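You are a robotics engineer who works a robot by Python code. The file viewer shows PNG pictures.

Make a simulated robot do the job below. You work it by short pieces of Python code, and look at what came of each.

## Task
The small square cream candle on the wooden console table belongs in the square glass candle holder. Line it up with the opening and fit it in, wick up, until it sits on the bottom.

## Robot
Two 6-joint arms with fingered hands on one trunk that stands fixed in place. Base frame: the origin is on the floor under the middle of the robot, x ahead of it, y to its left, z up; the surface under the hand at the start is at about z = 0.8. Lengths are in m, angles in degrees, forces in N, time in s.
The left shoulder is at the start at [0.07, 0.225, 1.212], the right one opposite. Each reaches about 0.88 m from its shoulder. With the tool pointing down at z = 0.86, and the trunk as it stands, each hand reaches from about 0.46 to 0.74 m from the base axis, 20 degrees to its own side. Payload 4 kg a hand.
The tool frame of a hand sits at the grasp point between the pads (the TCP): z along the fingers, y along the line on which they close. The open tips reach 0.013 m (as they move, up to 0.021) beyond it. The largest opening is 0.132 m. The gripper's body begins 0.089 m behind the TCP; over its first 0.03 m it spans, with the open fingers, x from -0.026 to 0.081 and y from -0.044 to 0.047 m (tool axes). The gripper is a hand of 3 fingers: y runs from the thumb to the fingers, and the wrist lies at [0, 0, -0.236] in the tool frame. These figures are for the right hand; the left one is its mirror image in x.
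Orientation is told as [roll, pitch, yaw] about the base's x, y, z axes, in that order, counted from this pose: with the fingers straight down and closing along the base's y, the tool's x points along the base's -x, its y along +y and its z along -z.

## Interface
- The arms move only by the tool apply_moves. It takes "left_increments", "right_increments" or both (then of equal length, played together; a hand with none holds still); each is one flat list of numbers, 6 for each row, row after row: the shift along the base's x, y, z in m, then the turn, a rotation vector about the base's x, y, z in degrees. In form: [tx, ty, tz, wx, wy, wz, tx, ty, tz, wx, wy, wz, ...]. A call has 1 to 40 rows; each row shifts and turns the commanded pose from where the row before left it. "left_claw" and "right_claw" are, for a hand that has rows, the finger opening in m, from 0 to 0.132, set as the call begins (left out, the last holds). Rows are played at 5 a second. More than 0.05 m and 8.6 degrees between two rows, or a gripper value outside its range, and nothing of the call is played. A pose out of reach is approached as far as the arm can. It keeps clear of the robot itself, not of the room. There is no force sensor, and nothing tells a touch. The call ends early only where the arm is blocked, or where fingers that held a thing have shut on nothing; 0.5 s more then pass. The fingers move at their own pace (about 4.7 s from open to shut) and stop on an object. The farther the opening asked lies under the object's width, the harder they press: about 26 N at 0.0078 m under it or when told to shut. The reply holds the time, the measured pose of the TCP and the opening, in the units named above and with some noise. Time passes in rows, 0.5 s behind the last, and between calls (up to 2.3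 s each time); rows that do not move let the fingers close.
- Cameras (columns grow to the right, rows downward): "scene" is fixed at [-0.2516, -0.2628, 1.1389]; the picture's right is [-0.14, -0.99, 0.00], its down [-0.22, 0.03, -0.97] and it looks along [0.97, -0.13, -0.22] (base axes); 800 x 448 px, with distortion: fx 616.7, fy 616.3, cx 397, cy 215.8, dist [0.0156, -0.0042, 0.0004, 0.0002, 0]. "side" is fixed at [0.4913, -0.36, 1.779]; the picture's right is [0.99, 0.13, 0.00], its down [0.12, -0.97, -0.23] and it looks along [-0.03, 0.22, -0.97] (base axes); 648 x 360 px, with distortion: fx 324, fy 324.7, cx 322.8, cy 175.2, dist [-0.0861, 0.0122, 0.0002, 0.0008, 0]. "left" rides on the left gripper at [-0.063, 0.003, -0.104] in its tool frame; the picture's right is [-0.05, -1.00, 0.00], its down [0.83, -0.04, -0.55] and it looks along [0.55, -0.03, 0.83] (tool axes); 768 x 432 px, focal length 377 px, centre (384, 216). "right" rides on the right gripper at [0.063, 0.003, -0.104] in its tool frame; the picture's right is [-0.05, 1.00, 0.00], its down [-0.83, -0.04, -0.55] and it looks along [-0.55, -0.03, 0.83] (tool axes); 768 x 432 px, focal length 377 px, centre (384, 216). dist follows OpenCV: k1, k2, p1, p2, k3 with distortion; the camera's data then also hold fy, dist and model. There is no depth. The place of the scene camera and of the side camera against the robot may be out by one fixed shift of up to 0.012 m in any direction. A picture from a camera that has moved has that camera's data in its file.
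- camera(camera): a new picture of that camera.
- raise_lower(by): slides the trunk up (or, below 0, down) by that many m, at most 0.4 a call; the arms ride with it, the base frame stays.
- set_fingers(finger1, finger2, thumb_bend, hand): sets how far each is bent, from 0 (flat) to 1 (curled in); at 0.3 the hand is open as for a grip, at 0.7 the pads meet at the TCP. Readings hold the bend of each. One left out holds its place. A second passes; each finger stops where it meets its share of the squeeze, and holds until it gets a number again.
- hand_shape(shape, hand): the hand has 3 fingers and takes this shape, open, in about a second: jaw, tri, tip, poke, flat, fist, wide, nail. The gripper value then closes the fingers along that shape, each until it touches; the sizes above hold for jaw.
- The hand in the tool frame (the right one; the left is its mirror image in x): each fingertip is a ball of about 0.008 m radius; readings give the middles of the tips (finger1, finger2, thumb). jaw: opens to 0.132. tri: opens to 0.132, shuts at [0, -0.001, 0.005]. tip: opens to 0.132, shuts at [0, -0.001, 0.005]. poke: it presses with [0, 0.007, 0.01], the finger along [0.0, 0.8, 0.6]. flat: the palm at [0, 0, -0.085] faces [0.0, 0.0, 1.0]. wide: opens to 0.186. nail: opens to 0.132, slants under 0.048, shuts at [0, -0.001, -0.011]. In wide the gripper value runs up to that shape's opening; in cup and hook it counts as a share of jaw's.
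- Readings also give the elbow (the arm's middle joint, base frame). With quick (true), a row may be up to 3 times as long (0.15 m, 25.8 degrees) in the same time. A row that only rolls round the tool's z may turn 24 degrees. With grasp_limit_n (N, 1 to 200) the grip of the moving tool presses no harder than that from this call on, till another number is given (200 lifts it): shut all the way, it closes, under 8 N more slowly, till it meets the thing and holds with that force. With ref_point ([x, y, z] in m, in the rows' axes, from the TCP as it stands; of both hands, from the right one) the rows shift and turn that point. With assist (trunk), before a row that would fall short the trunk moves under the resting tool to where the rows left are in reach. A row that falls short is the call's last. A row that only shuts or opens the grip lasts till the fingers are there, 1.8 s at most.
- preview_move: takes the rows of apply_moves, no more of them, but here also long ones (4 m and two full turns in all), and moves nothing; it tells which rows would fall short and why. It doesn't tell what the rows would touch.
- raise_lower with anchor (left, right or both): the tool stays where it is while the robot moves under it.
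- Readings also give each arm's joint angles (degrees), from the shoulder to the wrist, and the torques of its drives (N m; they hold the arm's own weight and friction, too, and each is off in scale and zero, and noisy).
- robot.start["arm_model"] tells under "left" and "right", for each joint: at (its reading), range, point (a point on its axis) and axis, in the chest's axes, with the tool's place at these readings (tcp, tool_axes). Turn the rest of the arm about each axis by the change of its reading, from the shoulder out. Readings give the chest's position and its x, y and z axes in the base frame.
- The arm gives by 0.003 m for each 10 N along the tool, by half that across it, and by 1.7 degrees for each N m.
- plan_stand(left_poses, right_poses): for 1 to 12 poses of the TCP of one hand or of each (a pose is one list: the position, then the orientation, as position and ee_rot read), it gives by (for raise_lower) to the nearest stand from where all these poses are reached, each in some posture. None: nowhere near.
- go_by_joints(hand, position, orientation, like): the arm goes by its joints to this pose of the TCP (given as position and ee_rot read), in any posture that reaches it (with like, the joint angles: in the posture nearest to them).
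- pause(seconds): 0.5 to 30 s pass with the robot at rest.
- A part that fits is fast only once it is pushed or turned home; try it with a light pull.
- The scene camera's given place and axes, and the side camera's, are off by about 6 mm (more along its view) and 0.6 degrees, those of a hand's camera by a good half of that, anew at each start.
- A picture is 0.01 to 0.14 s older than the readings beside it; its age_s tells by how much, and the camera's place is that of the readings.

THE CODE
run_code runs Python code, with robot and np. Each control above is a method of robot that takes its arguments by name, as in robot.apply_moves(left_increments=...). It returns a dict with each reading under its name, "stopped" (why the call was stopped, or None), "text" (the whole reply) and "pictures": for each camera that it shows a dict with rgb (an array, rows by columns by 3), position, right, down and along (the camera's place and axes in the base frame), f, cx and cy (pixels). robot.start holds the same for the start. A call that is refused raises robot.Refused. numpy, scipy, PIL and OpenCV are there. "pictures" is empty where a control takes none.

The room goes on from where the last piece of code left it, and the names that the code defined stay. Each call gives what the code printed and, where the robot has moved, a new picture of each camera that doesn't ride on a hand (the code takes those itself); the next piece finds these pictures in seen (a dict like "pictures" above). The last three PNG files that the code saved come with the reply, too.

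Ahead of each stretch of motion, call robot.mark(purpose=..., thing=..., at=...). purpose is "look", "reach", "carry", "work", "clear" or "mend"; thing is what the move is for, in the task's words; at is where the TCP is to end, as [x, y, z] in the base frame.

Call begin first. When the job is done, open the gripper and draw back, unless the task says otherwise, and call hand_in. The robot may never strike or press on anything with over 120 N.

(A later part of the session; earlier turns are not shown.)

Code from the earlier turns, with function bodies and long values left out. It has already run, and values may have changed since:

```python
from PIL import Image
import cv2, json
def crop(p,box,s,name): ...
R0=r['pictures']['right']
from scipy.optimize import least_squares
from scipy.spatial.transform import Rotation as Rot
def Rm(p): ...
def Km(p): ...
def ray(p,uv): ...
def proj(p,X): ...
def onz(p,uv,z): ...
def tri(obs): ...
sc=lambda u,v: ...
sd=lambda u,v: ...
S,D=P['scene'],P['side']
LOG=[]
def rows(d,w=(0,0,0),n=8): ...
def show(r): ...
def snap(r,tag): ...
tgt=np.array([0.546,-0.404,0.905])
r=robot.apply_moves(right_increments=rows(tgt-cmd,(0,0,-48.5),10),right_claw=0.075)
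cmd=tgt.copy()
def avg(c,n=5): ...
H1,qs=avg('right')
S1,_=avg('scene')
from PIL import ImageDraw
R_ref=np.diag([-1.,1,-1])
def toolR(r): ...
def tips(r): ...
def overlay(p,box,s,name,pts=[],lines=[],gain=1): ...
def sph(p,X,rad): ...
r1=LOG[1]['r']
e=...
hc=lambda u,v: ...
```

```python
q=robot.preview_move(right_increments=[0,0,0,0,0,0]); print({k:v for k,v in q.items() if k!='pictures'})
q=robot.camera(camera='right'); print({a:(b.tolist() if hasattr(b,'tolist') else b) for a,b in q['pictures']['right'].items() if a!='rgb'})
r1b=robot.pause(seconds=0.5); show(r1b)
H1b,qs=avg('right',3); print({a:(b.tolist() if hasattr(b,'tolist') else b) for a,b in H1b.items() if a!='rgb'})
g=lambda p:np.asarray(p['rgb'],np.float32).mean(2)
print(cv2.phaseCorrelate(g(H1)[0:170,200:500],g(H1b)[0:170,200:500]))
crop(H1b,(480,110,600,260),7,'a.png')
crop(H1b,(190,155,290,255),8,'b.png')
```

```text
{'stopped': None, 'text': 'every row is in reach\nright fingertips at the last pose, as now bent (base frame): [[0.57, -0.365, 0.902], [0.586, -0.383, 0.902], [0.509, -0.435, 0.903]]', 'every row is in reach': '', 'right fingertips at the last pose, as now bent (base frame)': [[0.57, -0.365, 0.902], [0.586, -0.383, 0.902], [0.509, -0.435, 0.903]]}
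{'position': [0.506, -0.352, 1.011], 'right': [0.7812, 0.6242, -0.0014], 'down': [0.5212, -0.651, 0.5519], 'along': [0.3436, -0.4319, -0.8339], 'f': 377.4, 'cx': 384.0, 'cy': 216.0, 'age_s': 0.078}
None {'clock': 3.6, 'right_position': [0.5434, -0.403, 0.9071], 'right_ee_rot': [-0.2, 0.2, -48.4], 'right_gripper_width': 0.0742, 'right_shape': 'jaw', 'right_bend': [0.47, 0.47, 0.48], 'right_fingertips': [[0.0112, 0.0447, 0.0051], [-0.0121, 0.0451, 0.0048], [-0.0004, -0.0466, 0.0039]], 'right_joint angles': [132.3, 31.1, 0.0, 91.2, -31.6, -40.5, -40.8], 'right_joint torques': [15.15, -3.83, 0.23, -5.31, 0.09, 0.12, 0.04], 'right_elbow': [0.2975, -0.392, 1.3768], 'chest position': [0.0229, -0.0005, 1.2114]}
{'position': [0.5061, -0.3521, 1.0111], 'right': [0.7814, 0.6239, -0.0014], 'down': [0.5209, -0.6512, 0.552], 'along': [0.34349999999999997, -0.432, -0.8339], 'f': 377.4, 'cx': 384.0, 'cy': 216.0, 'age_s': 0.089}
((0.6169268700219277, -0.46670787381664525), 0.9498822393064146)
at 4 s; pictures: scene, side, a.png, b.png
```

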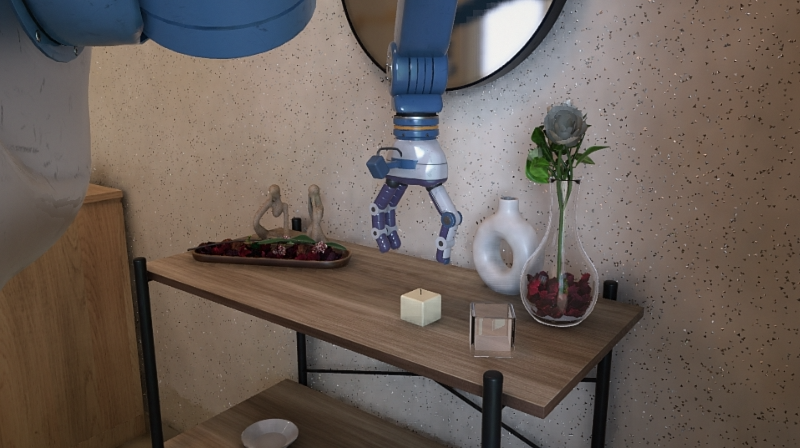

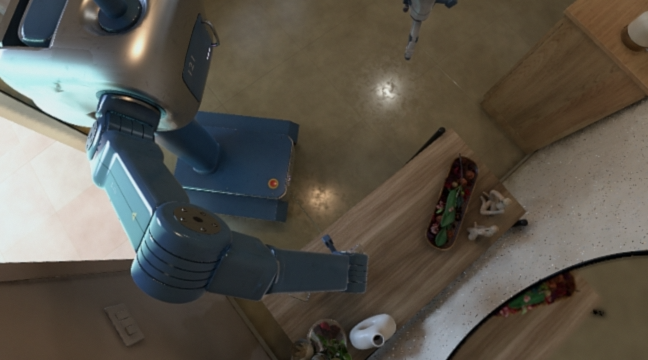

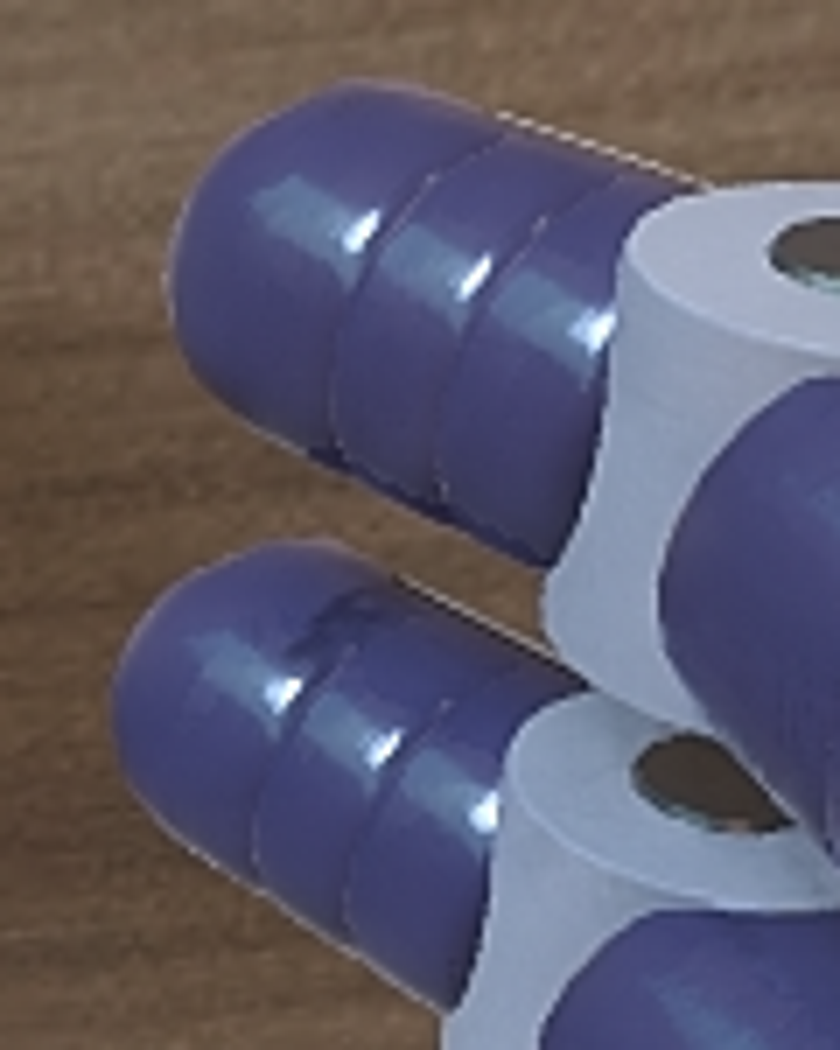

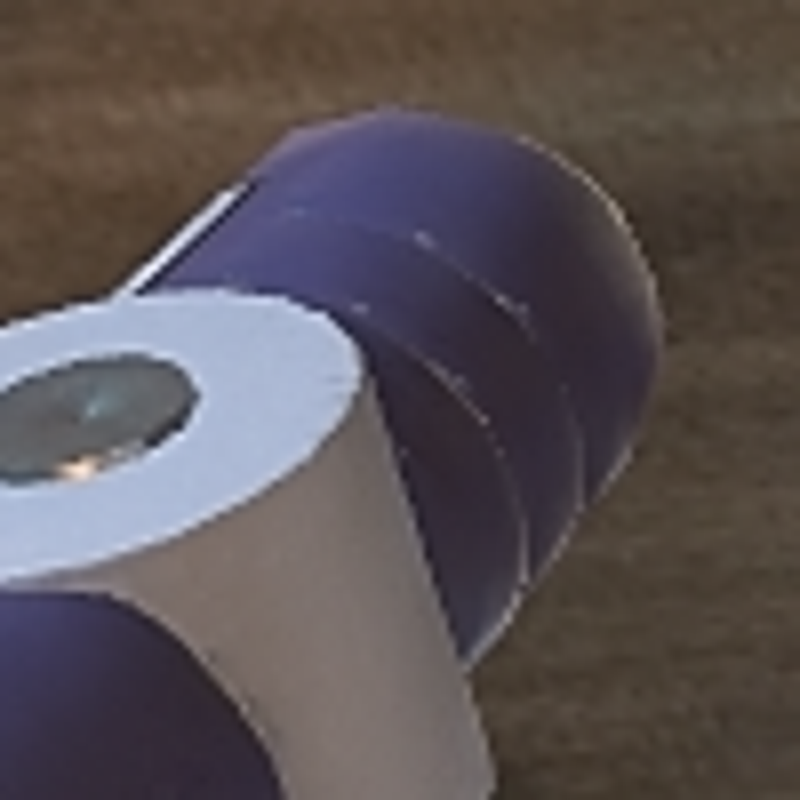

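```python
from scipy.ndimage import map_coordinates, gaussian_filter1d
def cp(o,s): return lambda u,v:np.array([o[0]+(u+.5)/s-.5,o[1]+(v+.5)/s-.5])
def edge(p,a,b,w=1.5,n=6,pol=0,G=None):
    G=g(p) if G is None else G
    a=np.array(a,float);b=np.array(b,float);d=(b-a);L=np.linalg.norm(d);d/=L;nr=np.array([-d[1],d[0]])
    o=np.arange(-w-1,w+1.01,.1);out=[]
    for i in range(n):
        ts=np.linspace(i/n,(i+1)/n,12)*L
        Q=a+ts[:,None,None]*d+o[None,:,None]*nr
        pr=map_coordinates(G,[Q[...,1],Q[...,0]],order=1).mean(0)
        gr=gaussian_filter1d(pr,5,order=1); gr=np.abs(gr) if pol==0 else gr*pol
        gr[np.abs(o)>w]=-1
        out.append(a+ts.mean()*d+o[gr.argmax()]*nr)
    return np.array(out)
def camrays(p,uv):
    d=np.array(p.get('dist',np.zeros(5)),float)
    x=cv2.undistortPoints(np.array(uv,float).reshape(-1,1,2),Km(p),d).reshape(-1,2)
    v=np.c_[x,np.ones(len(x))]; return v/np.linalg.norm(v,axis=1)[:,None]
def rv(x): return Rot.from_rotvec(np.radians(x)).as_matrix()
def Rz(a): return rv([0,0,a])
# line residual in px: signed distance of rays from line A-B (outward from point C), minus radius
def lres(pos,R,f,cr,A,B,C,rad):
    v=cr@R; d=(B-A)/np.linalg.norm(B-A)
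    n=np.cross(v,d); n/=np.linalg.norm(n,axis=1)[:,None]
    n*=np.sign(n@(A-C))[:,None]
    return (n@(pos-A)-rad)/np.linalg.norm((A+B)/2-pos)*f
h1=cp((320,65),8); h2=cp((0,20),6); s6=cp((360,190),6)
# candle frame: yaw about -48.5; corners as signs (u,v,w)
OB=[]
def addE(view,p,obj,A,B,a,b,sig=0.4,**k):
    pts=edge(p,a,b,**k); OB.append(dict(view=view,obj=obj,A=np.array(A,float),B=np.array(B,float),pts=pts,cr=camrays(p,pts),sig=sig,f=p['f']))
addE('h1',H1,'c0',(-1,-1,-1),(-1,1,-1),h1(220,116),h1(720,97))
addE('h1',H1,'c0',(1,-1,1),(1,1,1),h1(220,905),h1(760,890))
addE('h1',H1,'c0',(-1,-1,1),(1,-1,1),h1(107,340),h1(157,850))
addE('h1',H1,'c0',(-1,1,1),(1,1,1),h1(822,320),h1(811,830))
addE('h1',H1,'c0',(-1,-1,-1),(-1,-1,1),h1(157,150),h1(113,260),n=2)
addE('h1',H1,'c0',(-1,1,-1),(-1,1,1),h1(775,125),h1(815,240),n=2)
addE('scene',S1,'c0',(-1,1,-1),(-1,1,1),s6(244,650),s6(245,760),n=3)
addE('scene',S1,'c0',(1,-1,-1),(1,-1,1),s6(488,645),s6(487,755),n=3)
addE('scene',S1,'c0',(-1,1,-1),(-1,-1,-1),s6(258,776),s6(362,817),n=3)
addE('scene',S1,'c0',(1,-1,-1),(-1,-1,-1),s6(392,814),s6(478,772),n=3)
addE('scene',S1,'c0',(-1,1,1),(1,1,1),s6(260,625),s6(345,591),n=3)
addE('scene',S1,'c0',(1,-1,1),(1,1,1),s6(380,593),s6(472,622),n=3)
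# holder: 'ho' outer, 'hi' inner
addE('h1',H1,'ho',(-1,1,1),(1,1,1),h2(570,298),h2(1010,680))
addE('h1',H1,'hi',(-1,1,1),(1,1,1),h2(540,340),h2(985,717))
addE('h1',H1,'hi',(-1,-1,1),(1,-1,1),h2(170,687),h2(660,1036))
addE('h1',H1,'ho',(-1,-1,1),(1,-1,1),h2(140,714),h2(650,1073))
addE('h1',H1,'hi',(-1,-1,1),(-1,1,1),h2(400,285),h2(165,605))
addE('h1',H1,'ho',(-1,-1,1),(-1,1,1),h2(345,225),h2(90,590),sig=1.)
addE('h1',H1,'hi',(1,-1,1),(1,1,1),h2(995,755),h2(740,1020))
addE('h1',H1,'ho',(1,-1,1),(1,1,1),h2(1050,785),h2(760,1080))
addE('scene',S1,'ho',(-1,1,-1),(-1,1,1),s6(657,780),s6(657,930),n=3,sig=.7,w=1)
addE('scene',S1,'ho',(-1,-1,-1),(-1,-1,1),s6(936,780),s6(929,930),n=3,sig=.7,w=1)
addE('scene',S1,'ho',(-1,-1,-1),(-1,1,-1),s6(695,1003),s6(905,1009),n=3,sig=.7,w=.5)
addE('scene',S1,'ho',(1,-1,1),(1,1,1),s6(700,677),s6(885,680),n=3,sig=.7,w=.5)
addE('scene',S1,'ho',(-1,-1,1),(-1,1,1),s6(700,767),s6(905,774),n=3,sig=.7,w=.5)
VIEW={'h1':(H1,r1)}; TOOL={'h0':robot.start,'h1':r1}
TIP=[('h1','h1',0,(530.3,147.9),2.5),('h1','h1',1,(519.6,210.3),2.5),('h1','h1',2,(246.4,192.7),2.5),
     ('scene','h1',0,(383.9,246.6),.8),('scene','h1',1,(394.6,243.1),.8),('scene','h1',2,(441.6,256.6),.8),
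     ('scene','h0',0,(233.9,216.4),1.),('scene','h0',2,(334.6,211),1.)]
CAMR=Rm(R0)@toolR(robot.start); CAMP=np.array([0.063,0.003,-0.104])
PAR={'hc':(np.zeros(6),[.003]*3+[.35]*3),'sc':(np.zeros(6),[.009]*3+[.6]*3),
     'h0':(np.zeros(6),[.001]*3+[.15]*3),'h1':(np.zeros(6),[.001]*3+[.15]*3),
     'c':(np.array([.546,-.405,-48.5,.041,.036,.002]),[1,1,100,1,1,.0007]),
     'h':(np.array([.445,-.474,-12.5,.054,.051,.046]),[1,1,100,1,1,1]),'tz':(np.array([.805]),[1])}
def unpack(x):
    o={};i=0
    for k,(v,s) in PAR.items(): o[k]=x[i:i+len(v)];i+=len(v)
    return o
def tool(o,k):
    r=TOOL[k]; return np.array(r['right_position'])+o[k][:3], rv(o[k][3:])@toolR(r)
def cam(o,v):
    if v=='scene': return S['position']+o['sc'][:3], Rm(S)@rv(o['sc'][3:]).T
    t,R=tool(o,v); return t+R@(CAMP+o['hc'][:3]), CAMR@rv(o['hc'][3:]).T@R.T
def camd(o,v,p=None):
    p=dict(p if p is not None else (S1 if v=='scene' else VIEW[v][0])); t,R=cam(o,v)
    p.update(position=t,right=R[0],down=R[1],along=R[2]); return p
def body(o,obj):
    c=o['c'];h=o['h'];tz=o['tz'][0]
    if obj=='c0': return np.array([c[0],c[1],tz+c[4]/2]),Rz(c[2]),np.array([c[3],c[3],c[4]])/2-c[5],c[5]
    if obj.startswith('c@'):
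        t,R=tool(o,obj[2:]); return t+R@o['g'][:3],R@R_ref@rv(o['g'][3:]),np.array([c[3],c[3],c[4]])/2-c[5],c[5]
    W=h[3] if obj=='ho' else h[5]
    return np.array([h[0],h[1],tz+h[4]/2]),Rz(h[2]),np.array([W,W,h[4]])/2,0.
def resid(x,parts=False):
    o=unpack(x);out=[]
    cams={v:cam(o,v) for v in list(VIEW)+['scene']}
    for b in OB:
        C,R,hs,rad=body(o,b['obj']); pos,Rc=cams[b['view']]
        out.append(lres(pos,Rc,b['f'],b['cr'],C+R@(hs*b['A']),C+R@(hs*b['B']),C,rad)/b['sig']/np.sqrt(max(len(b['cr'])/2,1)))
    for v,k,i,uv,sg in TIP:
        t,R=tool(o,k); out.append((proj(camd(o,v),t+R@np.array(TOOL[k]['right_fingertips'][i]))[0]-uv)/sg)
    for k,(v,s) in PAR.items(): out.append((o[k]-v)/np.array(s))
    return out if parts else np.concatenate(out)
def solve(verbose=True):
    x0=np.concatenate([v for v,s in PAR.values()])
    sol=least_squares(resid,x0,x_scale='jac'); sol=least_squares(resid,sol.x,loss='soft_l1',x_scale='jac')
    o=unpack(sol.x); cov=np.linalg.inv(sol.jac.T@sol.jac); sdv=unpack(np.sqrt(np.diag(cov)))
    for k in o: print(k,o[k],'+-',sdv[k])
    if verbose:
        for b,rr in zip(OB+TIP,resid(sol.x,True)):
            print((b['view'],b['obj'],b['A'].astype(int).tolist(),b['B'].astype(int).tolist()) if isinstance(b,dict) else b[:3],np.round(rr,1))
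    return o,sol.x,cov
def wire(o,obj,p,top=False):
    C,R,hs,rad=body(o,obj);hs=hs+rad;L=[]
    sq=[(-1,-1),(1,-1),(1,1),(-1,1),(-1,-1)]
    for w in ((1,) if top else (1,-1)): L.append(proj(p,[C+R@(hs*[a,b,w]) for a,b in sq]))
    if not top:
        for a,b in sq[:4]: L.append(proj(p,[C+R@(hs*[a,b,w]) for w in (1,-1)]))
    return L
o,x,cov=solve()
p=camd(o,'h1'); overlay(p,(0,20,450,215),3,'a.png',[],wire(o,'c0',p)+wire(o,'ho',p)+wire(o,'hi',p,True))
p=camd(o,'scene'); overlay(p,(390,275,530,370),8,'b.png',[],wire(o,'c0',p)+wire(o,'ho',p)+wire(o,'hi',p,True))
```

```text
hc [-0.0026 -0.0012  0.0005 -0.2772 -0.0478  0.13  ] +- [0.001  0.0009 0.0009 0.2987 0.2779 0.3185]
sc [-0.0066 -0.0092  0.0023 -0.1473  0.2577  0.2814] +- [0.0056 0.007  0.0055 0.3158 0.3303 0.4219]
h0 [ 0.     -0.0001  0.     -0.0109 -0.0008  0.0027] +- [0.001  0.0009 0.0009 0.1487 0.15   0.1499]
h1 [ 0.      0.0001 -0.0001  0.0446 -0.0487 -0.0432] +- [0.001  0.0009 0.0009 0.1517 0.1556 0.1556]
c [  0.547   -0.4131 -49.7532   0.0419   0.0368   0.0027] +- [0.0013 0.0012 0.5304 0.0004 0.0006 0.0006]
h [  0.4438  -0.4848 -12.6373   0.0528   0.0504   0.0446] +- [0.0015 0.0016 0.4947 0.0005 0.0008 0.0004]
tz [0.8007] +- [0.0016]
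('h1', 'c0', [-1, -1, -1], [-1, 1, -1]) [ 0.3  0.1  0.1  0.3 -0.  -0.1]
('h1', 'c0', [1, -1, 1], [1, 1, 1]) [-0.1  0.1 -0.3  0.   0.3 -0.2]
('h1', 'c0', [-1, -1, 1], [1, -1, 1]) [-0.   0.   0.   0.1  0.1  0.1]
('h1', 'c0', [-1, 1, 1], [1, 1, 1]) [ 0.6  0.1  0.1  0.4  0.5 -0. ]
('h1', 'c0', [-1, -1, -1], [-1, -1, 1]) [ 0.  -0.1]
('h1', 'c0', [-1, 1, -1], [-1, 1, 1]) [-0.3 -0.4]
('scene', 'c0', [-1, 1, -1], [-1, 1, 1]) [ 0.  -0.2 -0.3]
('scene', 'c0', [1, -1, -1], [1, -1, 1]) [-0.1 -0.   0.1]
('scene', 'c0', [-1, 1, -1], [-1, -1, -1]) [-0.2 -0.3 -0.5]
('scene', 'c0', [1, -1, -1], [-1, -1, -1]) [0.  0.2 0.1]
('scene', 'c0', [-1, 1, 1], [1, 1, 1]) [-0.1 -0.2  0.1]
('scene', 'c0', [1, -1, 1], [1, 1, 1]) [ 0.1 -0.   0. ]
('h1', 'ho', [-1, 1, 1], [1, 1, 1]) [-0.2 -0.2 -0.2 -0.  -0.1 -0. ]
('h1', 'hi', [-1, 1, 1], [1, 1, 1]) [0.2 0.2 0.3 0.2 0.3 0.4]
('h1', 'hi', [-1, -1, 1], [1, -1, 1]) [ 0.  -0.   0.1 -0.1 -0.1 -0. ]
('h1', 'ho', [-1, -1, 1], [1, -1, 1]) [0.4 0.4 0.4 0.2 0.3 0.3]
('h1', 'hi', [-1, -1, 1], [-1, 1, 1]) [-0.1 -0.  -0.1 -0.1 -0.2 -0.2]
('h1', 'ho', [-1, -1, 1], [-1, 1, 1]) [-0.6 -0.6 -0.6 -0.  -0.   0. ]
('h1', 'hi', [1, -1, 1], [1, 1, 1]) [-0.2 -0.2 -0.1 -0.1 -0.1  0. ]
('h1', 'ho', [1, -1, 1], [1, 1, 1]) [-0.1 -0.1 -0.1  0.   0.  -0.2]
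('scene', 'ho', [-1, 1, -1], [-1, 1, 1]) [ 1.3  1.1 -0.3]
('scene', 'ho', [-1, -1, -1], [-1, -1, 1]) [0.1 0.2 0. ]
('scene', 'ho', [-1, -1, -1], [-1, 1, -1]) [0.2 0.2 0.1]
('scene', 'ho', [1, -1, 1], [1, 1, 1]) [-0.8 -0.6 -0.3]
('scene', 'ho', [-1, -1, 1], [-1, 1, 1]) [0.4 0.1 0.2]
('h1', 'h1', 0) [-0.1 -0.7]
('h1', 'h1', 1) [ 0.5 -0.1]
('h1', 'h1', 2) [-0.1  1.1]
('scene', 'h1', 0) [0.5 0.2]
('scene', 'h1', 1) [0.5 0.1]
('scene', 'h1', 2) [-0.1  0. ]
('scene', 'h0', 0) [-0.3 -0.2]
('scene', 'h0', 2) [0.2 0.3]
at 4 s; pictures: a.png, b.png
```

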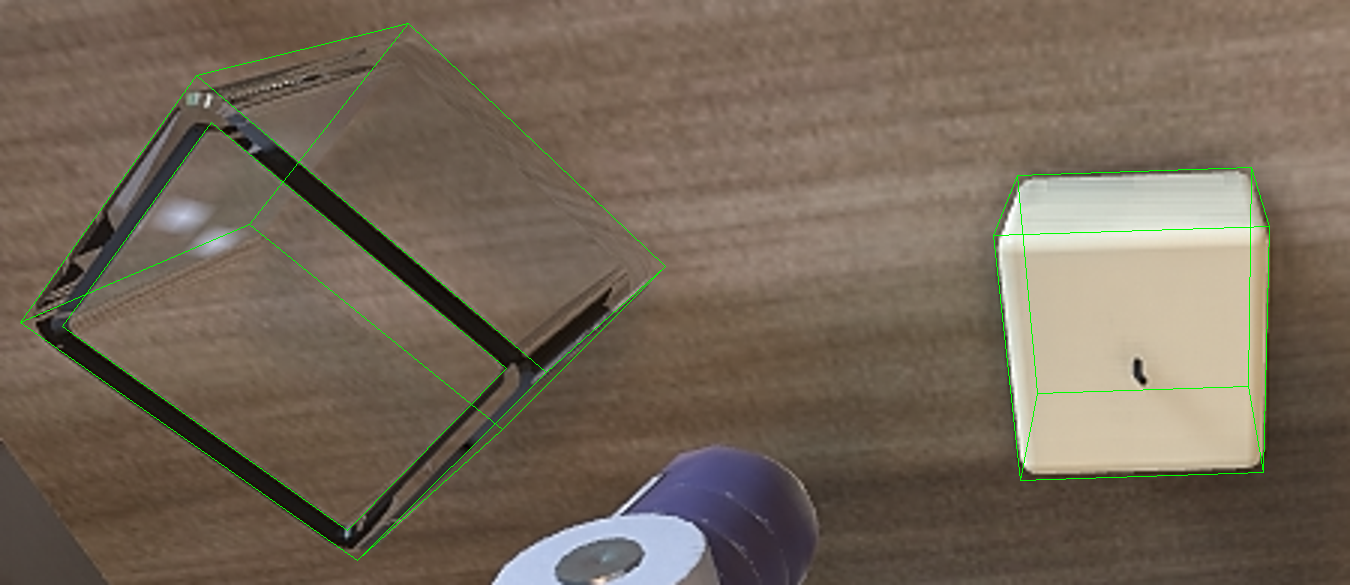

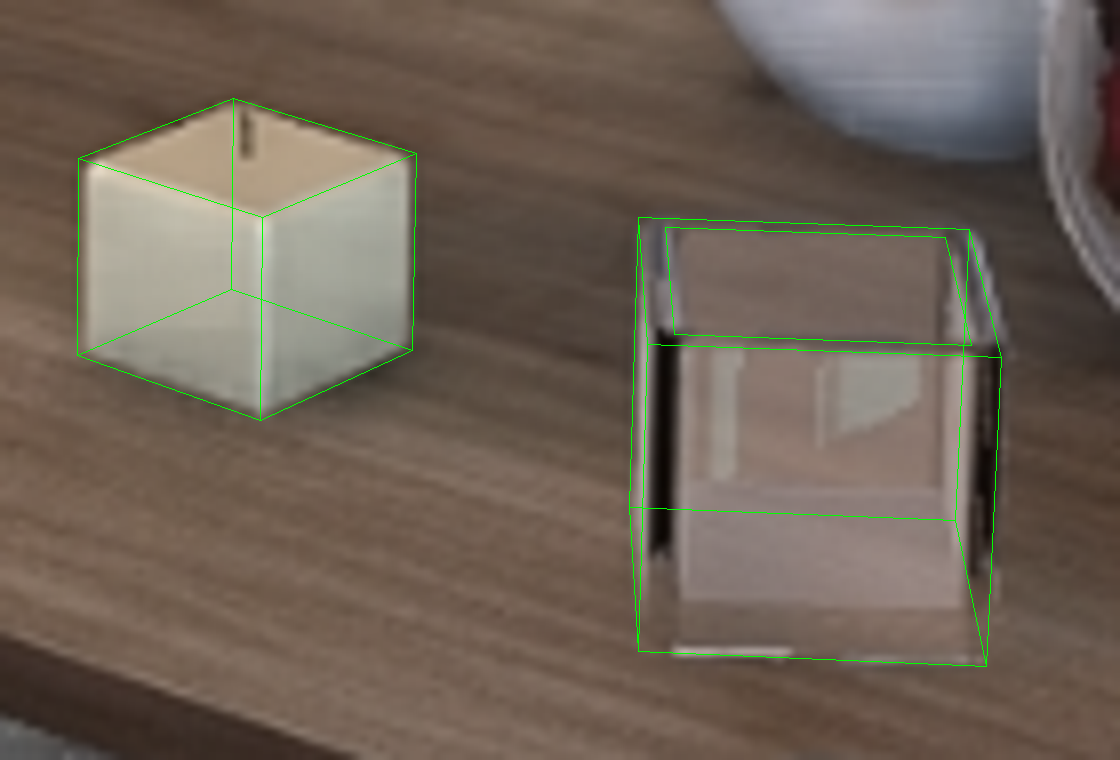

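```python
def ss(n,a=0,b=1):
    t=np.clip((np.linspace(0,1,n+1)-a)/(b-a),0,1); return np.diff(t*t*(3-2*t))
def rows2(d,w,n,xy=(0,1),z=(0,1)):
    return [float(v) for a,b in zip(ss(n,*xy),ss(n,*z)) for v in (d[0]*a,d[1]*a,d[2]*b,w[0]*a,w[1]*a,w[2]*a)]
tgt=np.array([0.547,-0.4131,0.835])
w=np.degrees(Rot.from_matrix(Rz(-49.7)@R_ref@toolR(r1b).T).as_rotvec()); print(w)
robot.mark(purpose='reach',thing='small square cream candle',at=tgt.tolist())
r2=robot.apply_moves(right_increments=rows2(tgt-r1b['right_position'],w,7,xy=(0,.6)),right_claw=0.056)
show(r2)
H2,_=avg('right',3); S2,_=avg('scene',3)
crop(H2,(184,60,584,330),3,'a.png'); crop(S2,(370,250,480,340),9,'b.png')
```

```text
[-0.02   -0.2821 -1.3003]
None {'clock': 5.5, 'right_position': [0.5489, -0.413, 0.8359], 'right_ee_rot': [0.2, -0.1, -49.5], 'right_gripper_width': 0.0556, 'right_shape': 'jaw', 'right_bend': [0.53, 0.53, 0.53], 'right_fingertips': [[0.0117, 0.0355, 0.0053], [-0.0122, 0.0356, 0.0053], [0.0004, -0.0367, 0.0032]], 'right_joint angles': [120.6, 30.0, 0.0, 85.5, -26.5, -33.3, -44.6], 'right_joint torques': [15.96, -3.08, -0.06, -4.8, 0.13, 0.23, 0.05], 'right_elbow': [0.327, -0.3851, 1.3278], 'chest position': [0.0227, -0.0005, 1.2114]}
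at 5 s; pictures: scene, side, a.png, b.png
```

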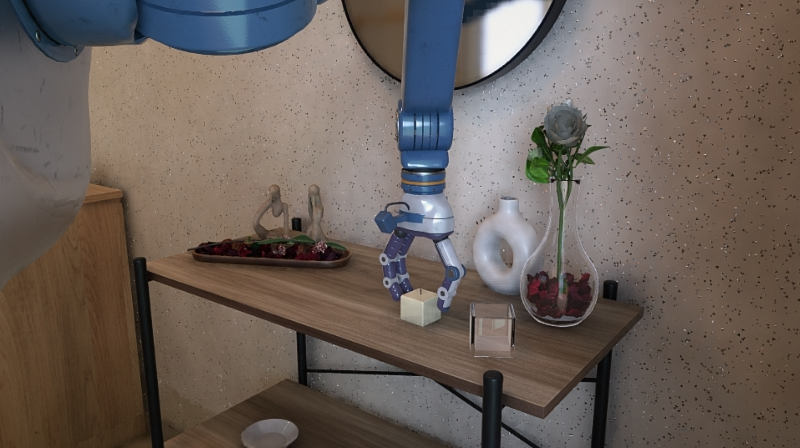

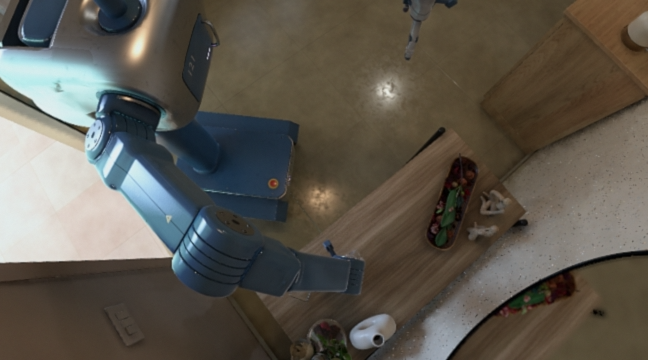

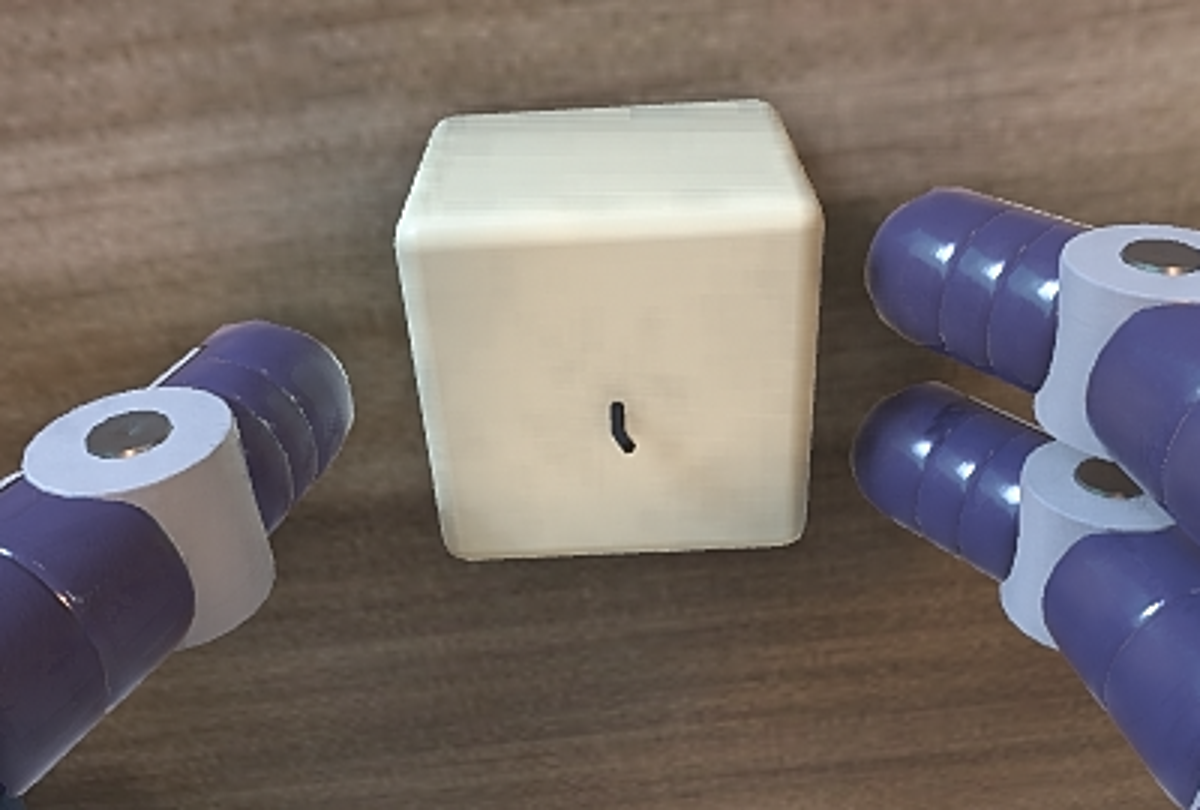

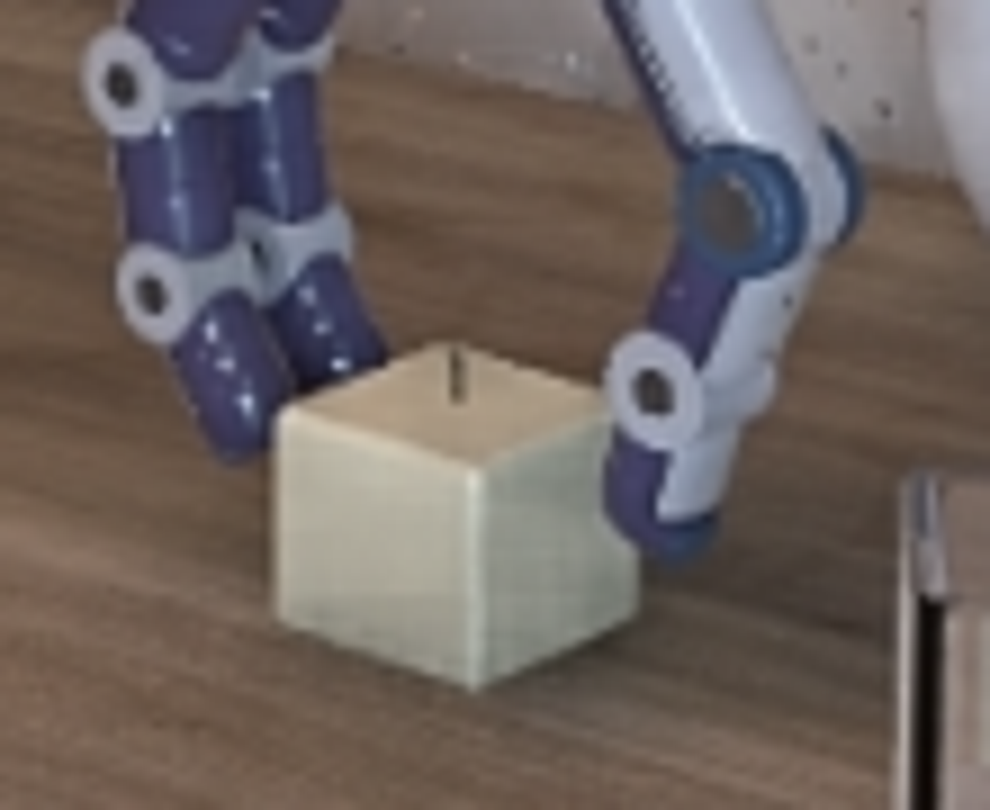

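```python
c3=cp((184,60),3)
VIEW['h2']=(H2,r2);TOOL['h2']=r2;PAR['h2']=(np.zeros(6),[.001]*3+[.15]*3)
addE('h2',H2,'c0',(-1,-1,-1),(-1,1,-1),c3(470,114),c3(740,99))
addE('h2',H2,'c0',(1,-1,1),(1,1,1),c3(480,560),c3(775,546))
addE('h2',H2,'c0',(-1,-1,1),(1,-1,1),c3(398,265),c3(440,530))
addE('h2',H2,'c0',(-1,1,1),(1,1,1),c3(823,245),c3(807,515))
addE('h2',H2,'c0',(-1,-1,-1),(-1,-1,1),c3(431,135),c3(399,222),n=3)
addE('h2',H2,'c0',(-1,1,-1),(-1,1,1),c3(778,117),c3(818,198),n=3)
TIP+= [('h2','h2',0,tuple(c3(945,268)),2.5),('h2','h2',1,tuple(c3(923,453)),2.5),('h2','h2',2,tuple(c3(277,395)),2.5)]
o,x,cov=solve(False)
t,R=tool(o,'h2');C,Rc,hs,rad=body(o,'c0')
print('candle centre in tool',R.T@(C-t),'top z',C[2]+hs[2]+rad,'tips z',(t+np.array(r2['right_fingertips'])@R.T)[:,2])
print(toolR(r2).T@(H2['position']-r2['right_position']))
```

```text
hc [-0.0023 -0.0014  0.0003 -0.3354 -0.1103  0.0527] +- [0.0008 0.0008 0.0008 0.2481 0.2685 0.289 ]
sc [-0.0057 -0.0092  0.0025 -0.1401  0.2666  0.3012] +- [0.0051 0.0069 0.0054 0.3004 0.3255 0.416 ]
h0 [ 0.0001  0.0001  0.0001 -0.0102 -0.0006  0.0027] +- [0.001  0.0009 0.0009 0.1487 0.15   0.1499]
h1 [ 0.001   0.0004 -0.0001  0.0483 -0.0709 -0.0403] +- [0.0012 0.0008 0.0007 0.1503 0.1641 0.1485]
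c [  0.5481  -0.4128 -49.671    0.042    0.0369   0.0028] +- [0.0013 0.0009 0.3847 0.0004 0.0004 0.0004]
h [  0.4448  -0.4846 -12.6013   0.0528   0.0505   0.0446] +- [0.0014 0.0013 0.4799 0.0004 0.0008 0.0004]
tz [0.8006] +- [0.0013]
h2 [-0.001  -0.0004 -0.     -0.0022  0.002  -0.0046] +- [0.0012 0.0008 0.0007 0.1455 0.1449 0.1444]
candle centre in tool [0.0004 0.0005 0.0168] top z 0.8374734165615912 tips z [0.8307 0.8307 0.8325]
[ 0.0641  0.0033 -0.103 ]
at 5 s; pictures: none, as the robot has not moved
```

```python
robot.mark(purpose='reach',thing='small square cream candle',at=[0.5485,-0.413,0.834])
r3=robot.apply_moves(right_increments=[0,0,-0.002,0,0,0]+[0]*6*5,right_claw=0.0,grasp_limit_n=9)
show(r3)
H3,_=avg('right',3); S3,_=avg('scene',3)
crop(H3,(184,60,584,330),3,'a.png'); crop(S3,(370,250,480,340),9,'b.png')
```

```text
None {'clock': 7.0, 'right_position': [0.5477, -0.4145, 0.8333], 'right_ee_rot': [0.2, -0.1, -49.5], 'right_gripper_width': 0.0379, 'right_shape': 'jaw', 'right_bend': [0.58, 0.58, 0.59], 'right_fingertips': [[0.0126, 0.0266, 0.0054], [-0.0117, 0.0273, 0.0049], [0.0, -0.0266, 0.0035]], 'right_joint angles': [120.2, 30.0, 0.0, 85.2, -26.2, -33.2, -44.9], 'right_joint torques': [16.4, -2.31, 0.1, -5.2, 0.09, 0.15, 0.03], 'right_elbow': [0.3245, -0.3838, 1.327], 'chest position': [0.0228, -0.0005, 1.2114]}
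at 7 s; pictures: scene, side, a.png, b.png
```

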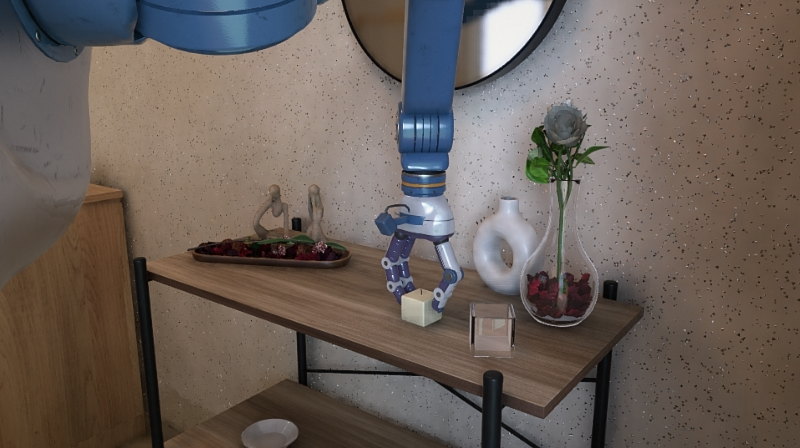

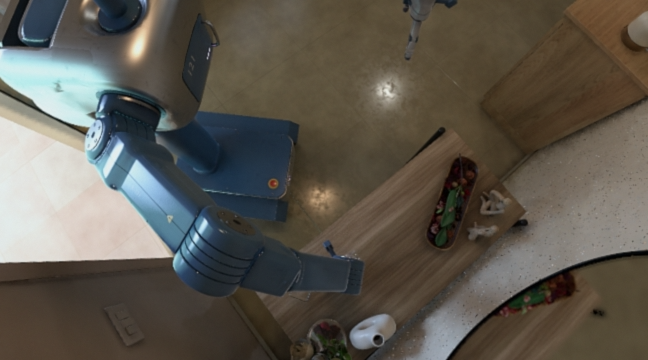

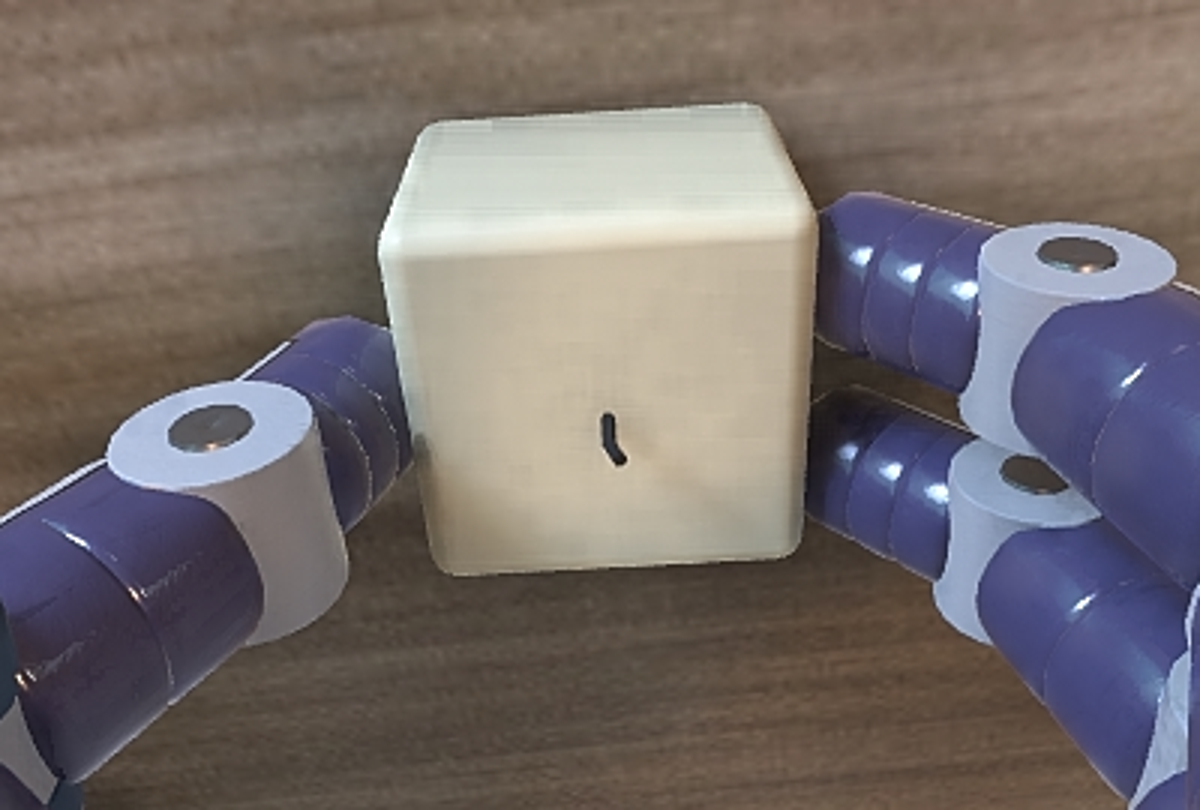

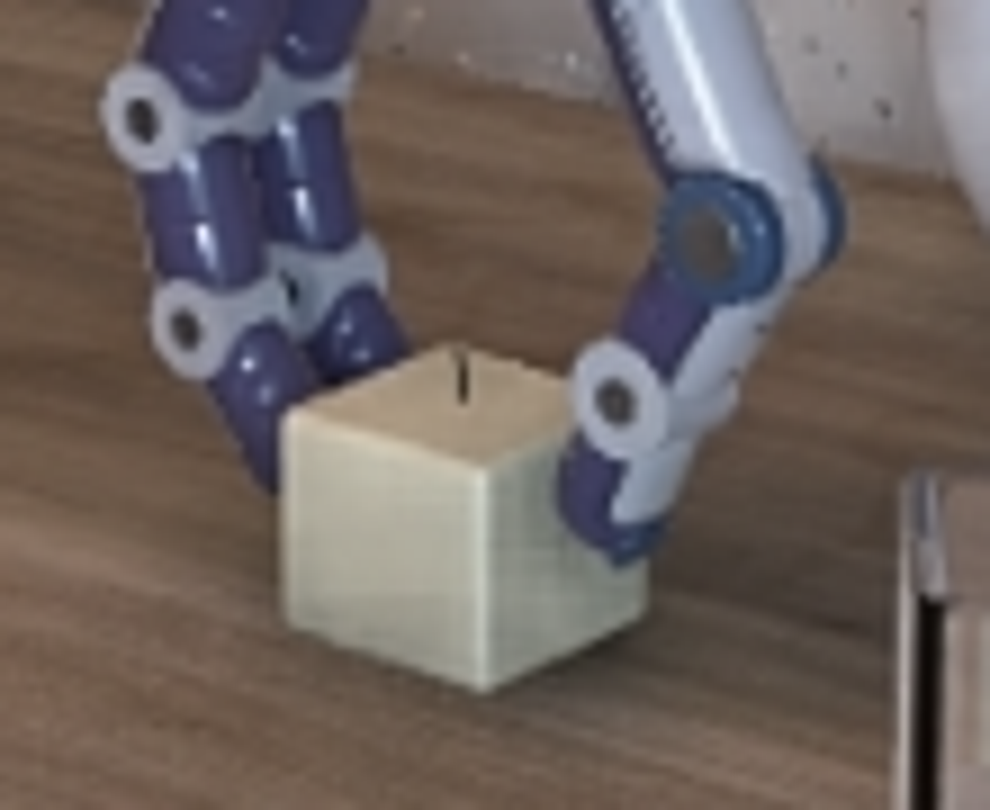

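```python
n=14
d=np.array([0.4448-0.5475,-0.4846+0.4136]); 
a=ss(n,.14,.93); up=ss(n,0,.5)*0.072-ss(n,.65,1)*0.013
inc=[float(v) for k,z in zip(a,up) for v in (d[0]*k,d[1]*k,z,0,0,37.0*k)]
print(robot.preview_move(right_increments=inc)['text'])
robot.mark(purpose='carry',thing='small square cream candle',at=[0.4448,-0.4846,0.8925])
r4=robot.apply_moves(right_increments=inc+[0]*6)
show(r4)
H4,_=avg('right',4); S4,_=avg('scene',6)
crop(H4,(260,40,510,270),5,'a.png'); crop(S4,(440,240,550,370),9,'b.png')
```

```text
every row is in reach
right fingertips at the last pose, as now bent (base frame): [[0.44, -0.456, 0.887], [0.463, -0.462, 0.887], [0.439, -0.512, 0.888]]
None {'clock': 10.7, 'right_position': [0.4461, -0.4854, 0.8918], 'right_ee_rot': [0.2, 0.1, -12.8], 'right_gripper_width': 0.0384, 'right_shape': 'jaw', 'right_bend': [0.59, 0.59, 0.58], 'right_fingertips': [[0.0126, 0.0266, 0.0054], [-0.0117, 0.0273, 0.0049], [0.0, -0.0266, 0.0035]], 'right_joint angles': [150.8, 67.6, 0.0, 102.6, -74.9, -55.7, -63.2], 'right_joint torques': [9.34, -9.66, 0.12, -3.35, 0.15, 0.16, 0.01], 'right_elbow': [0.1564, -0.5221, 1.3027], 'chest position': [0.0226, -0.0007, 1.2114]}
at 11 s; pictures: scene, side, a.png, b.png
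```

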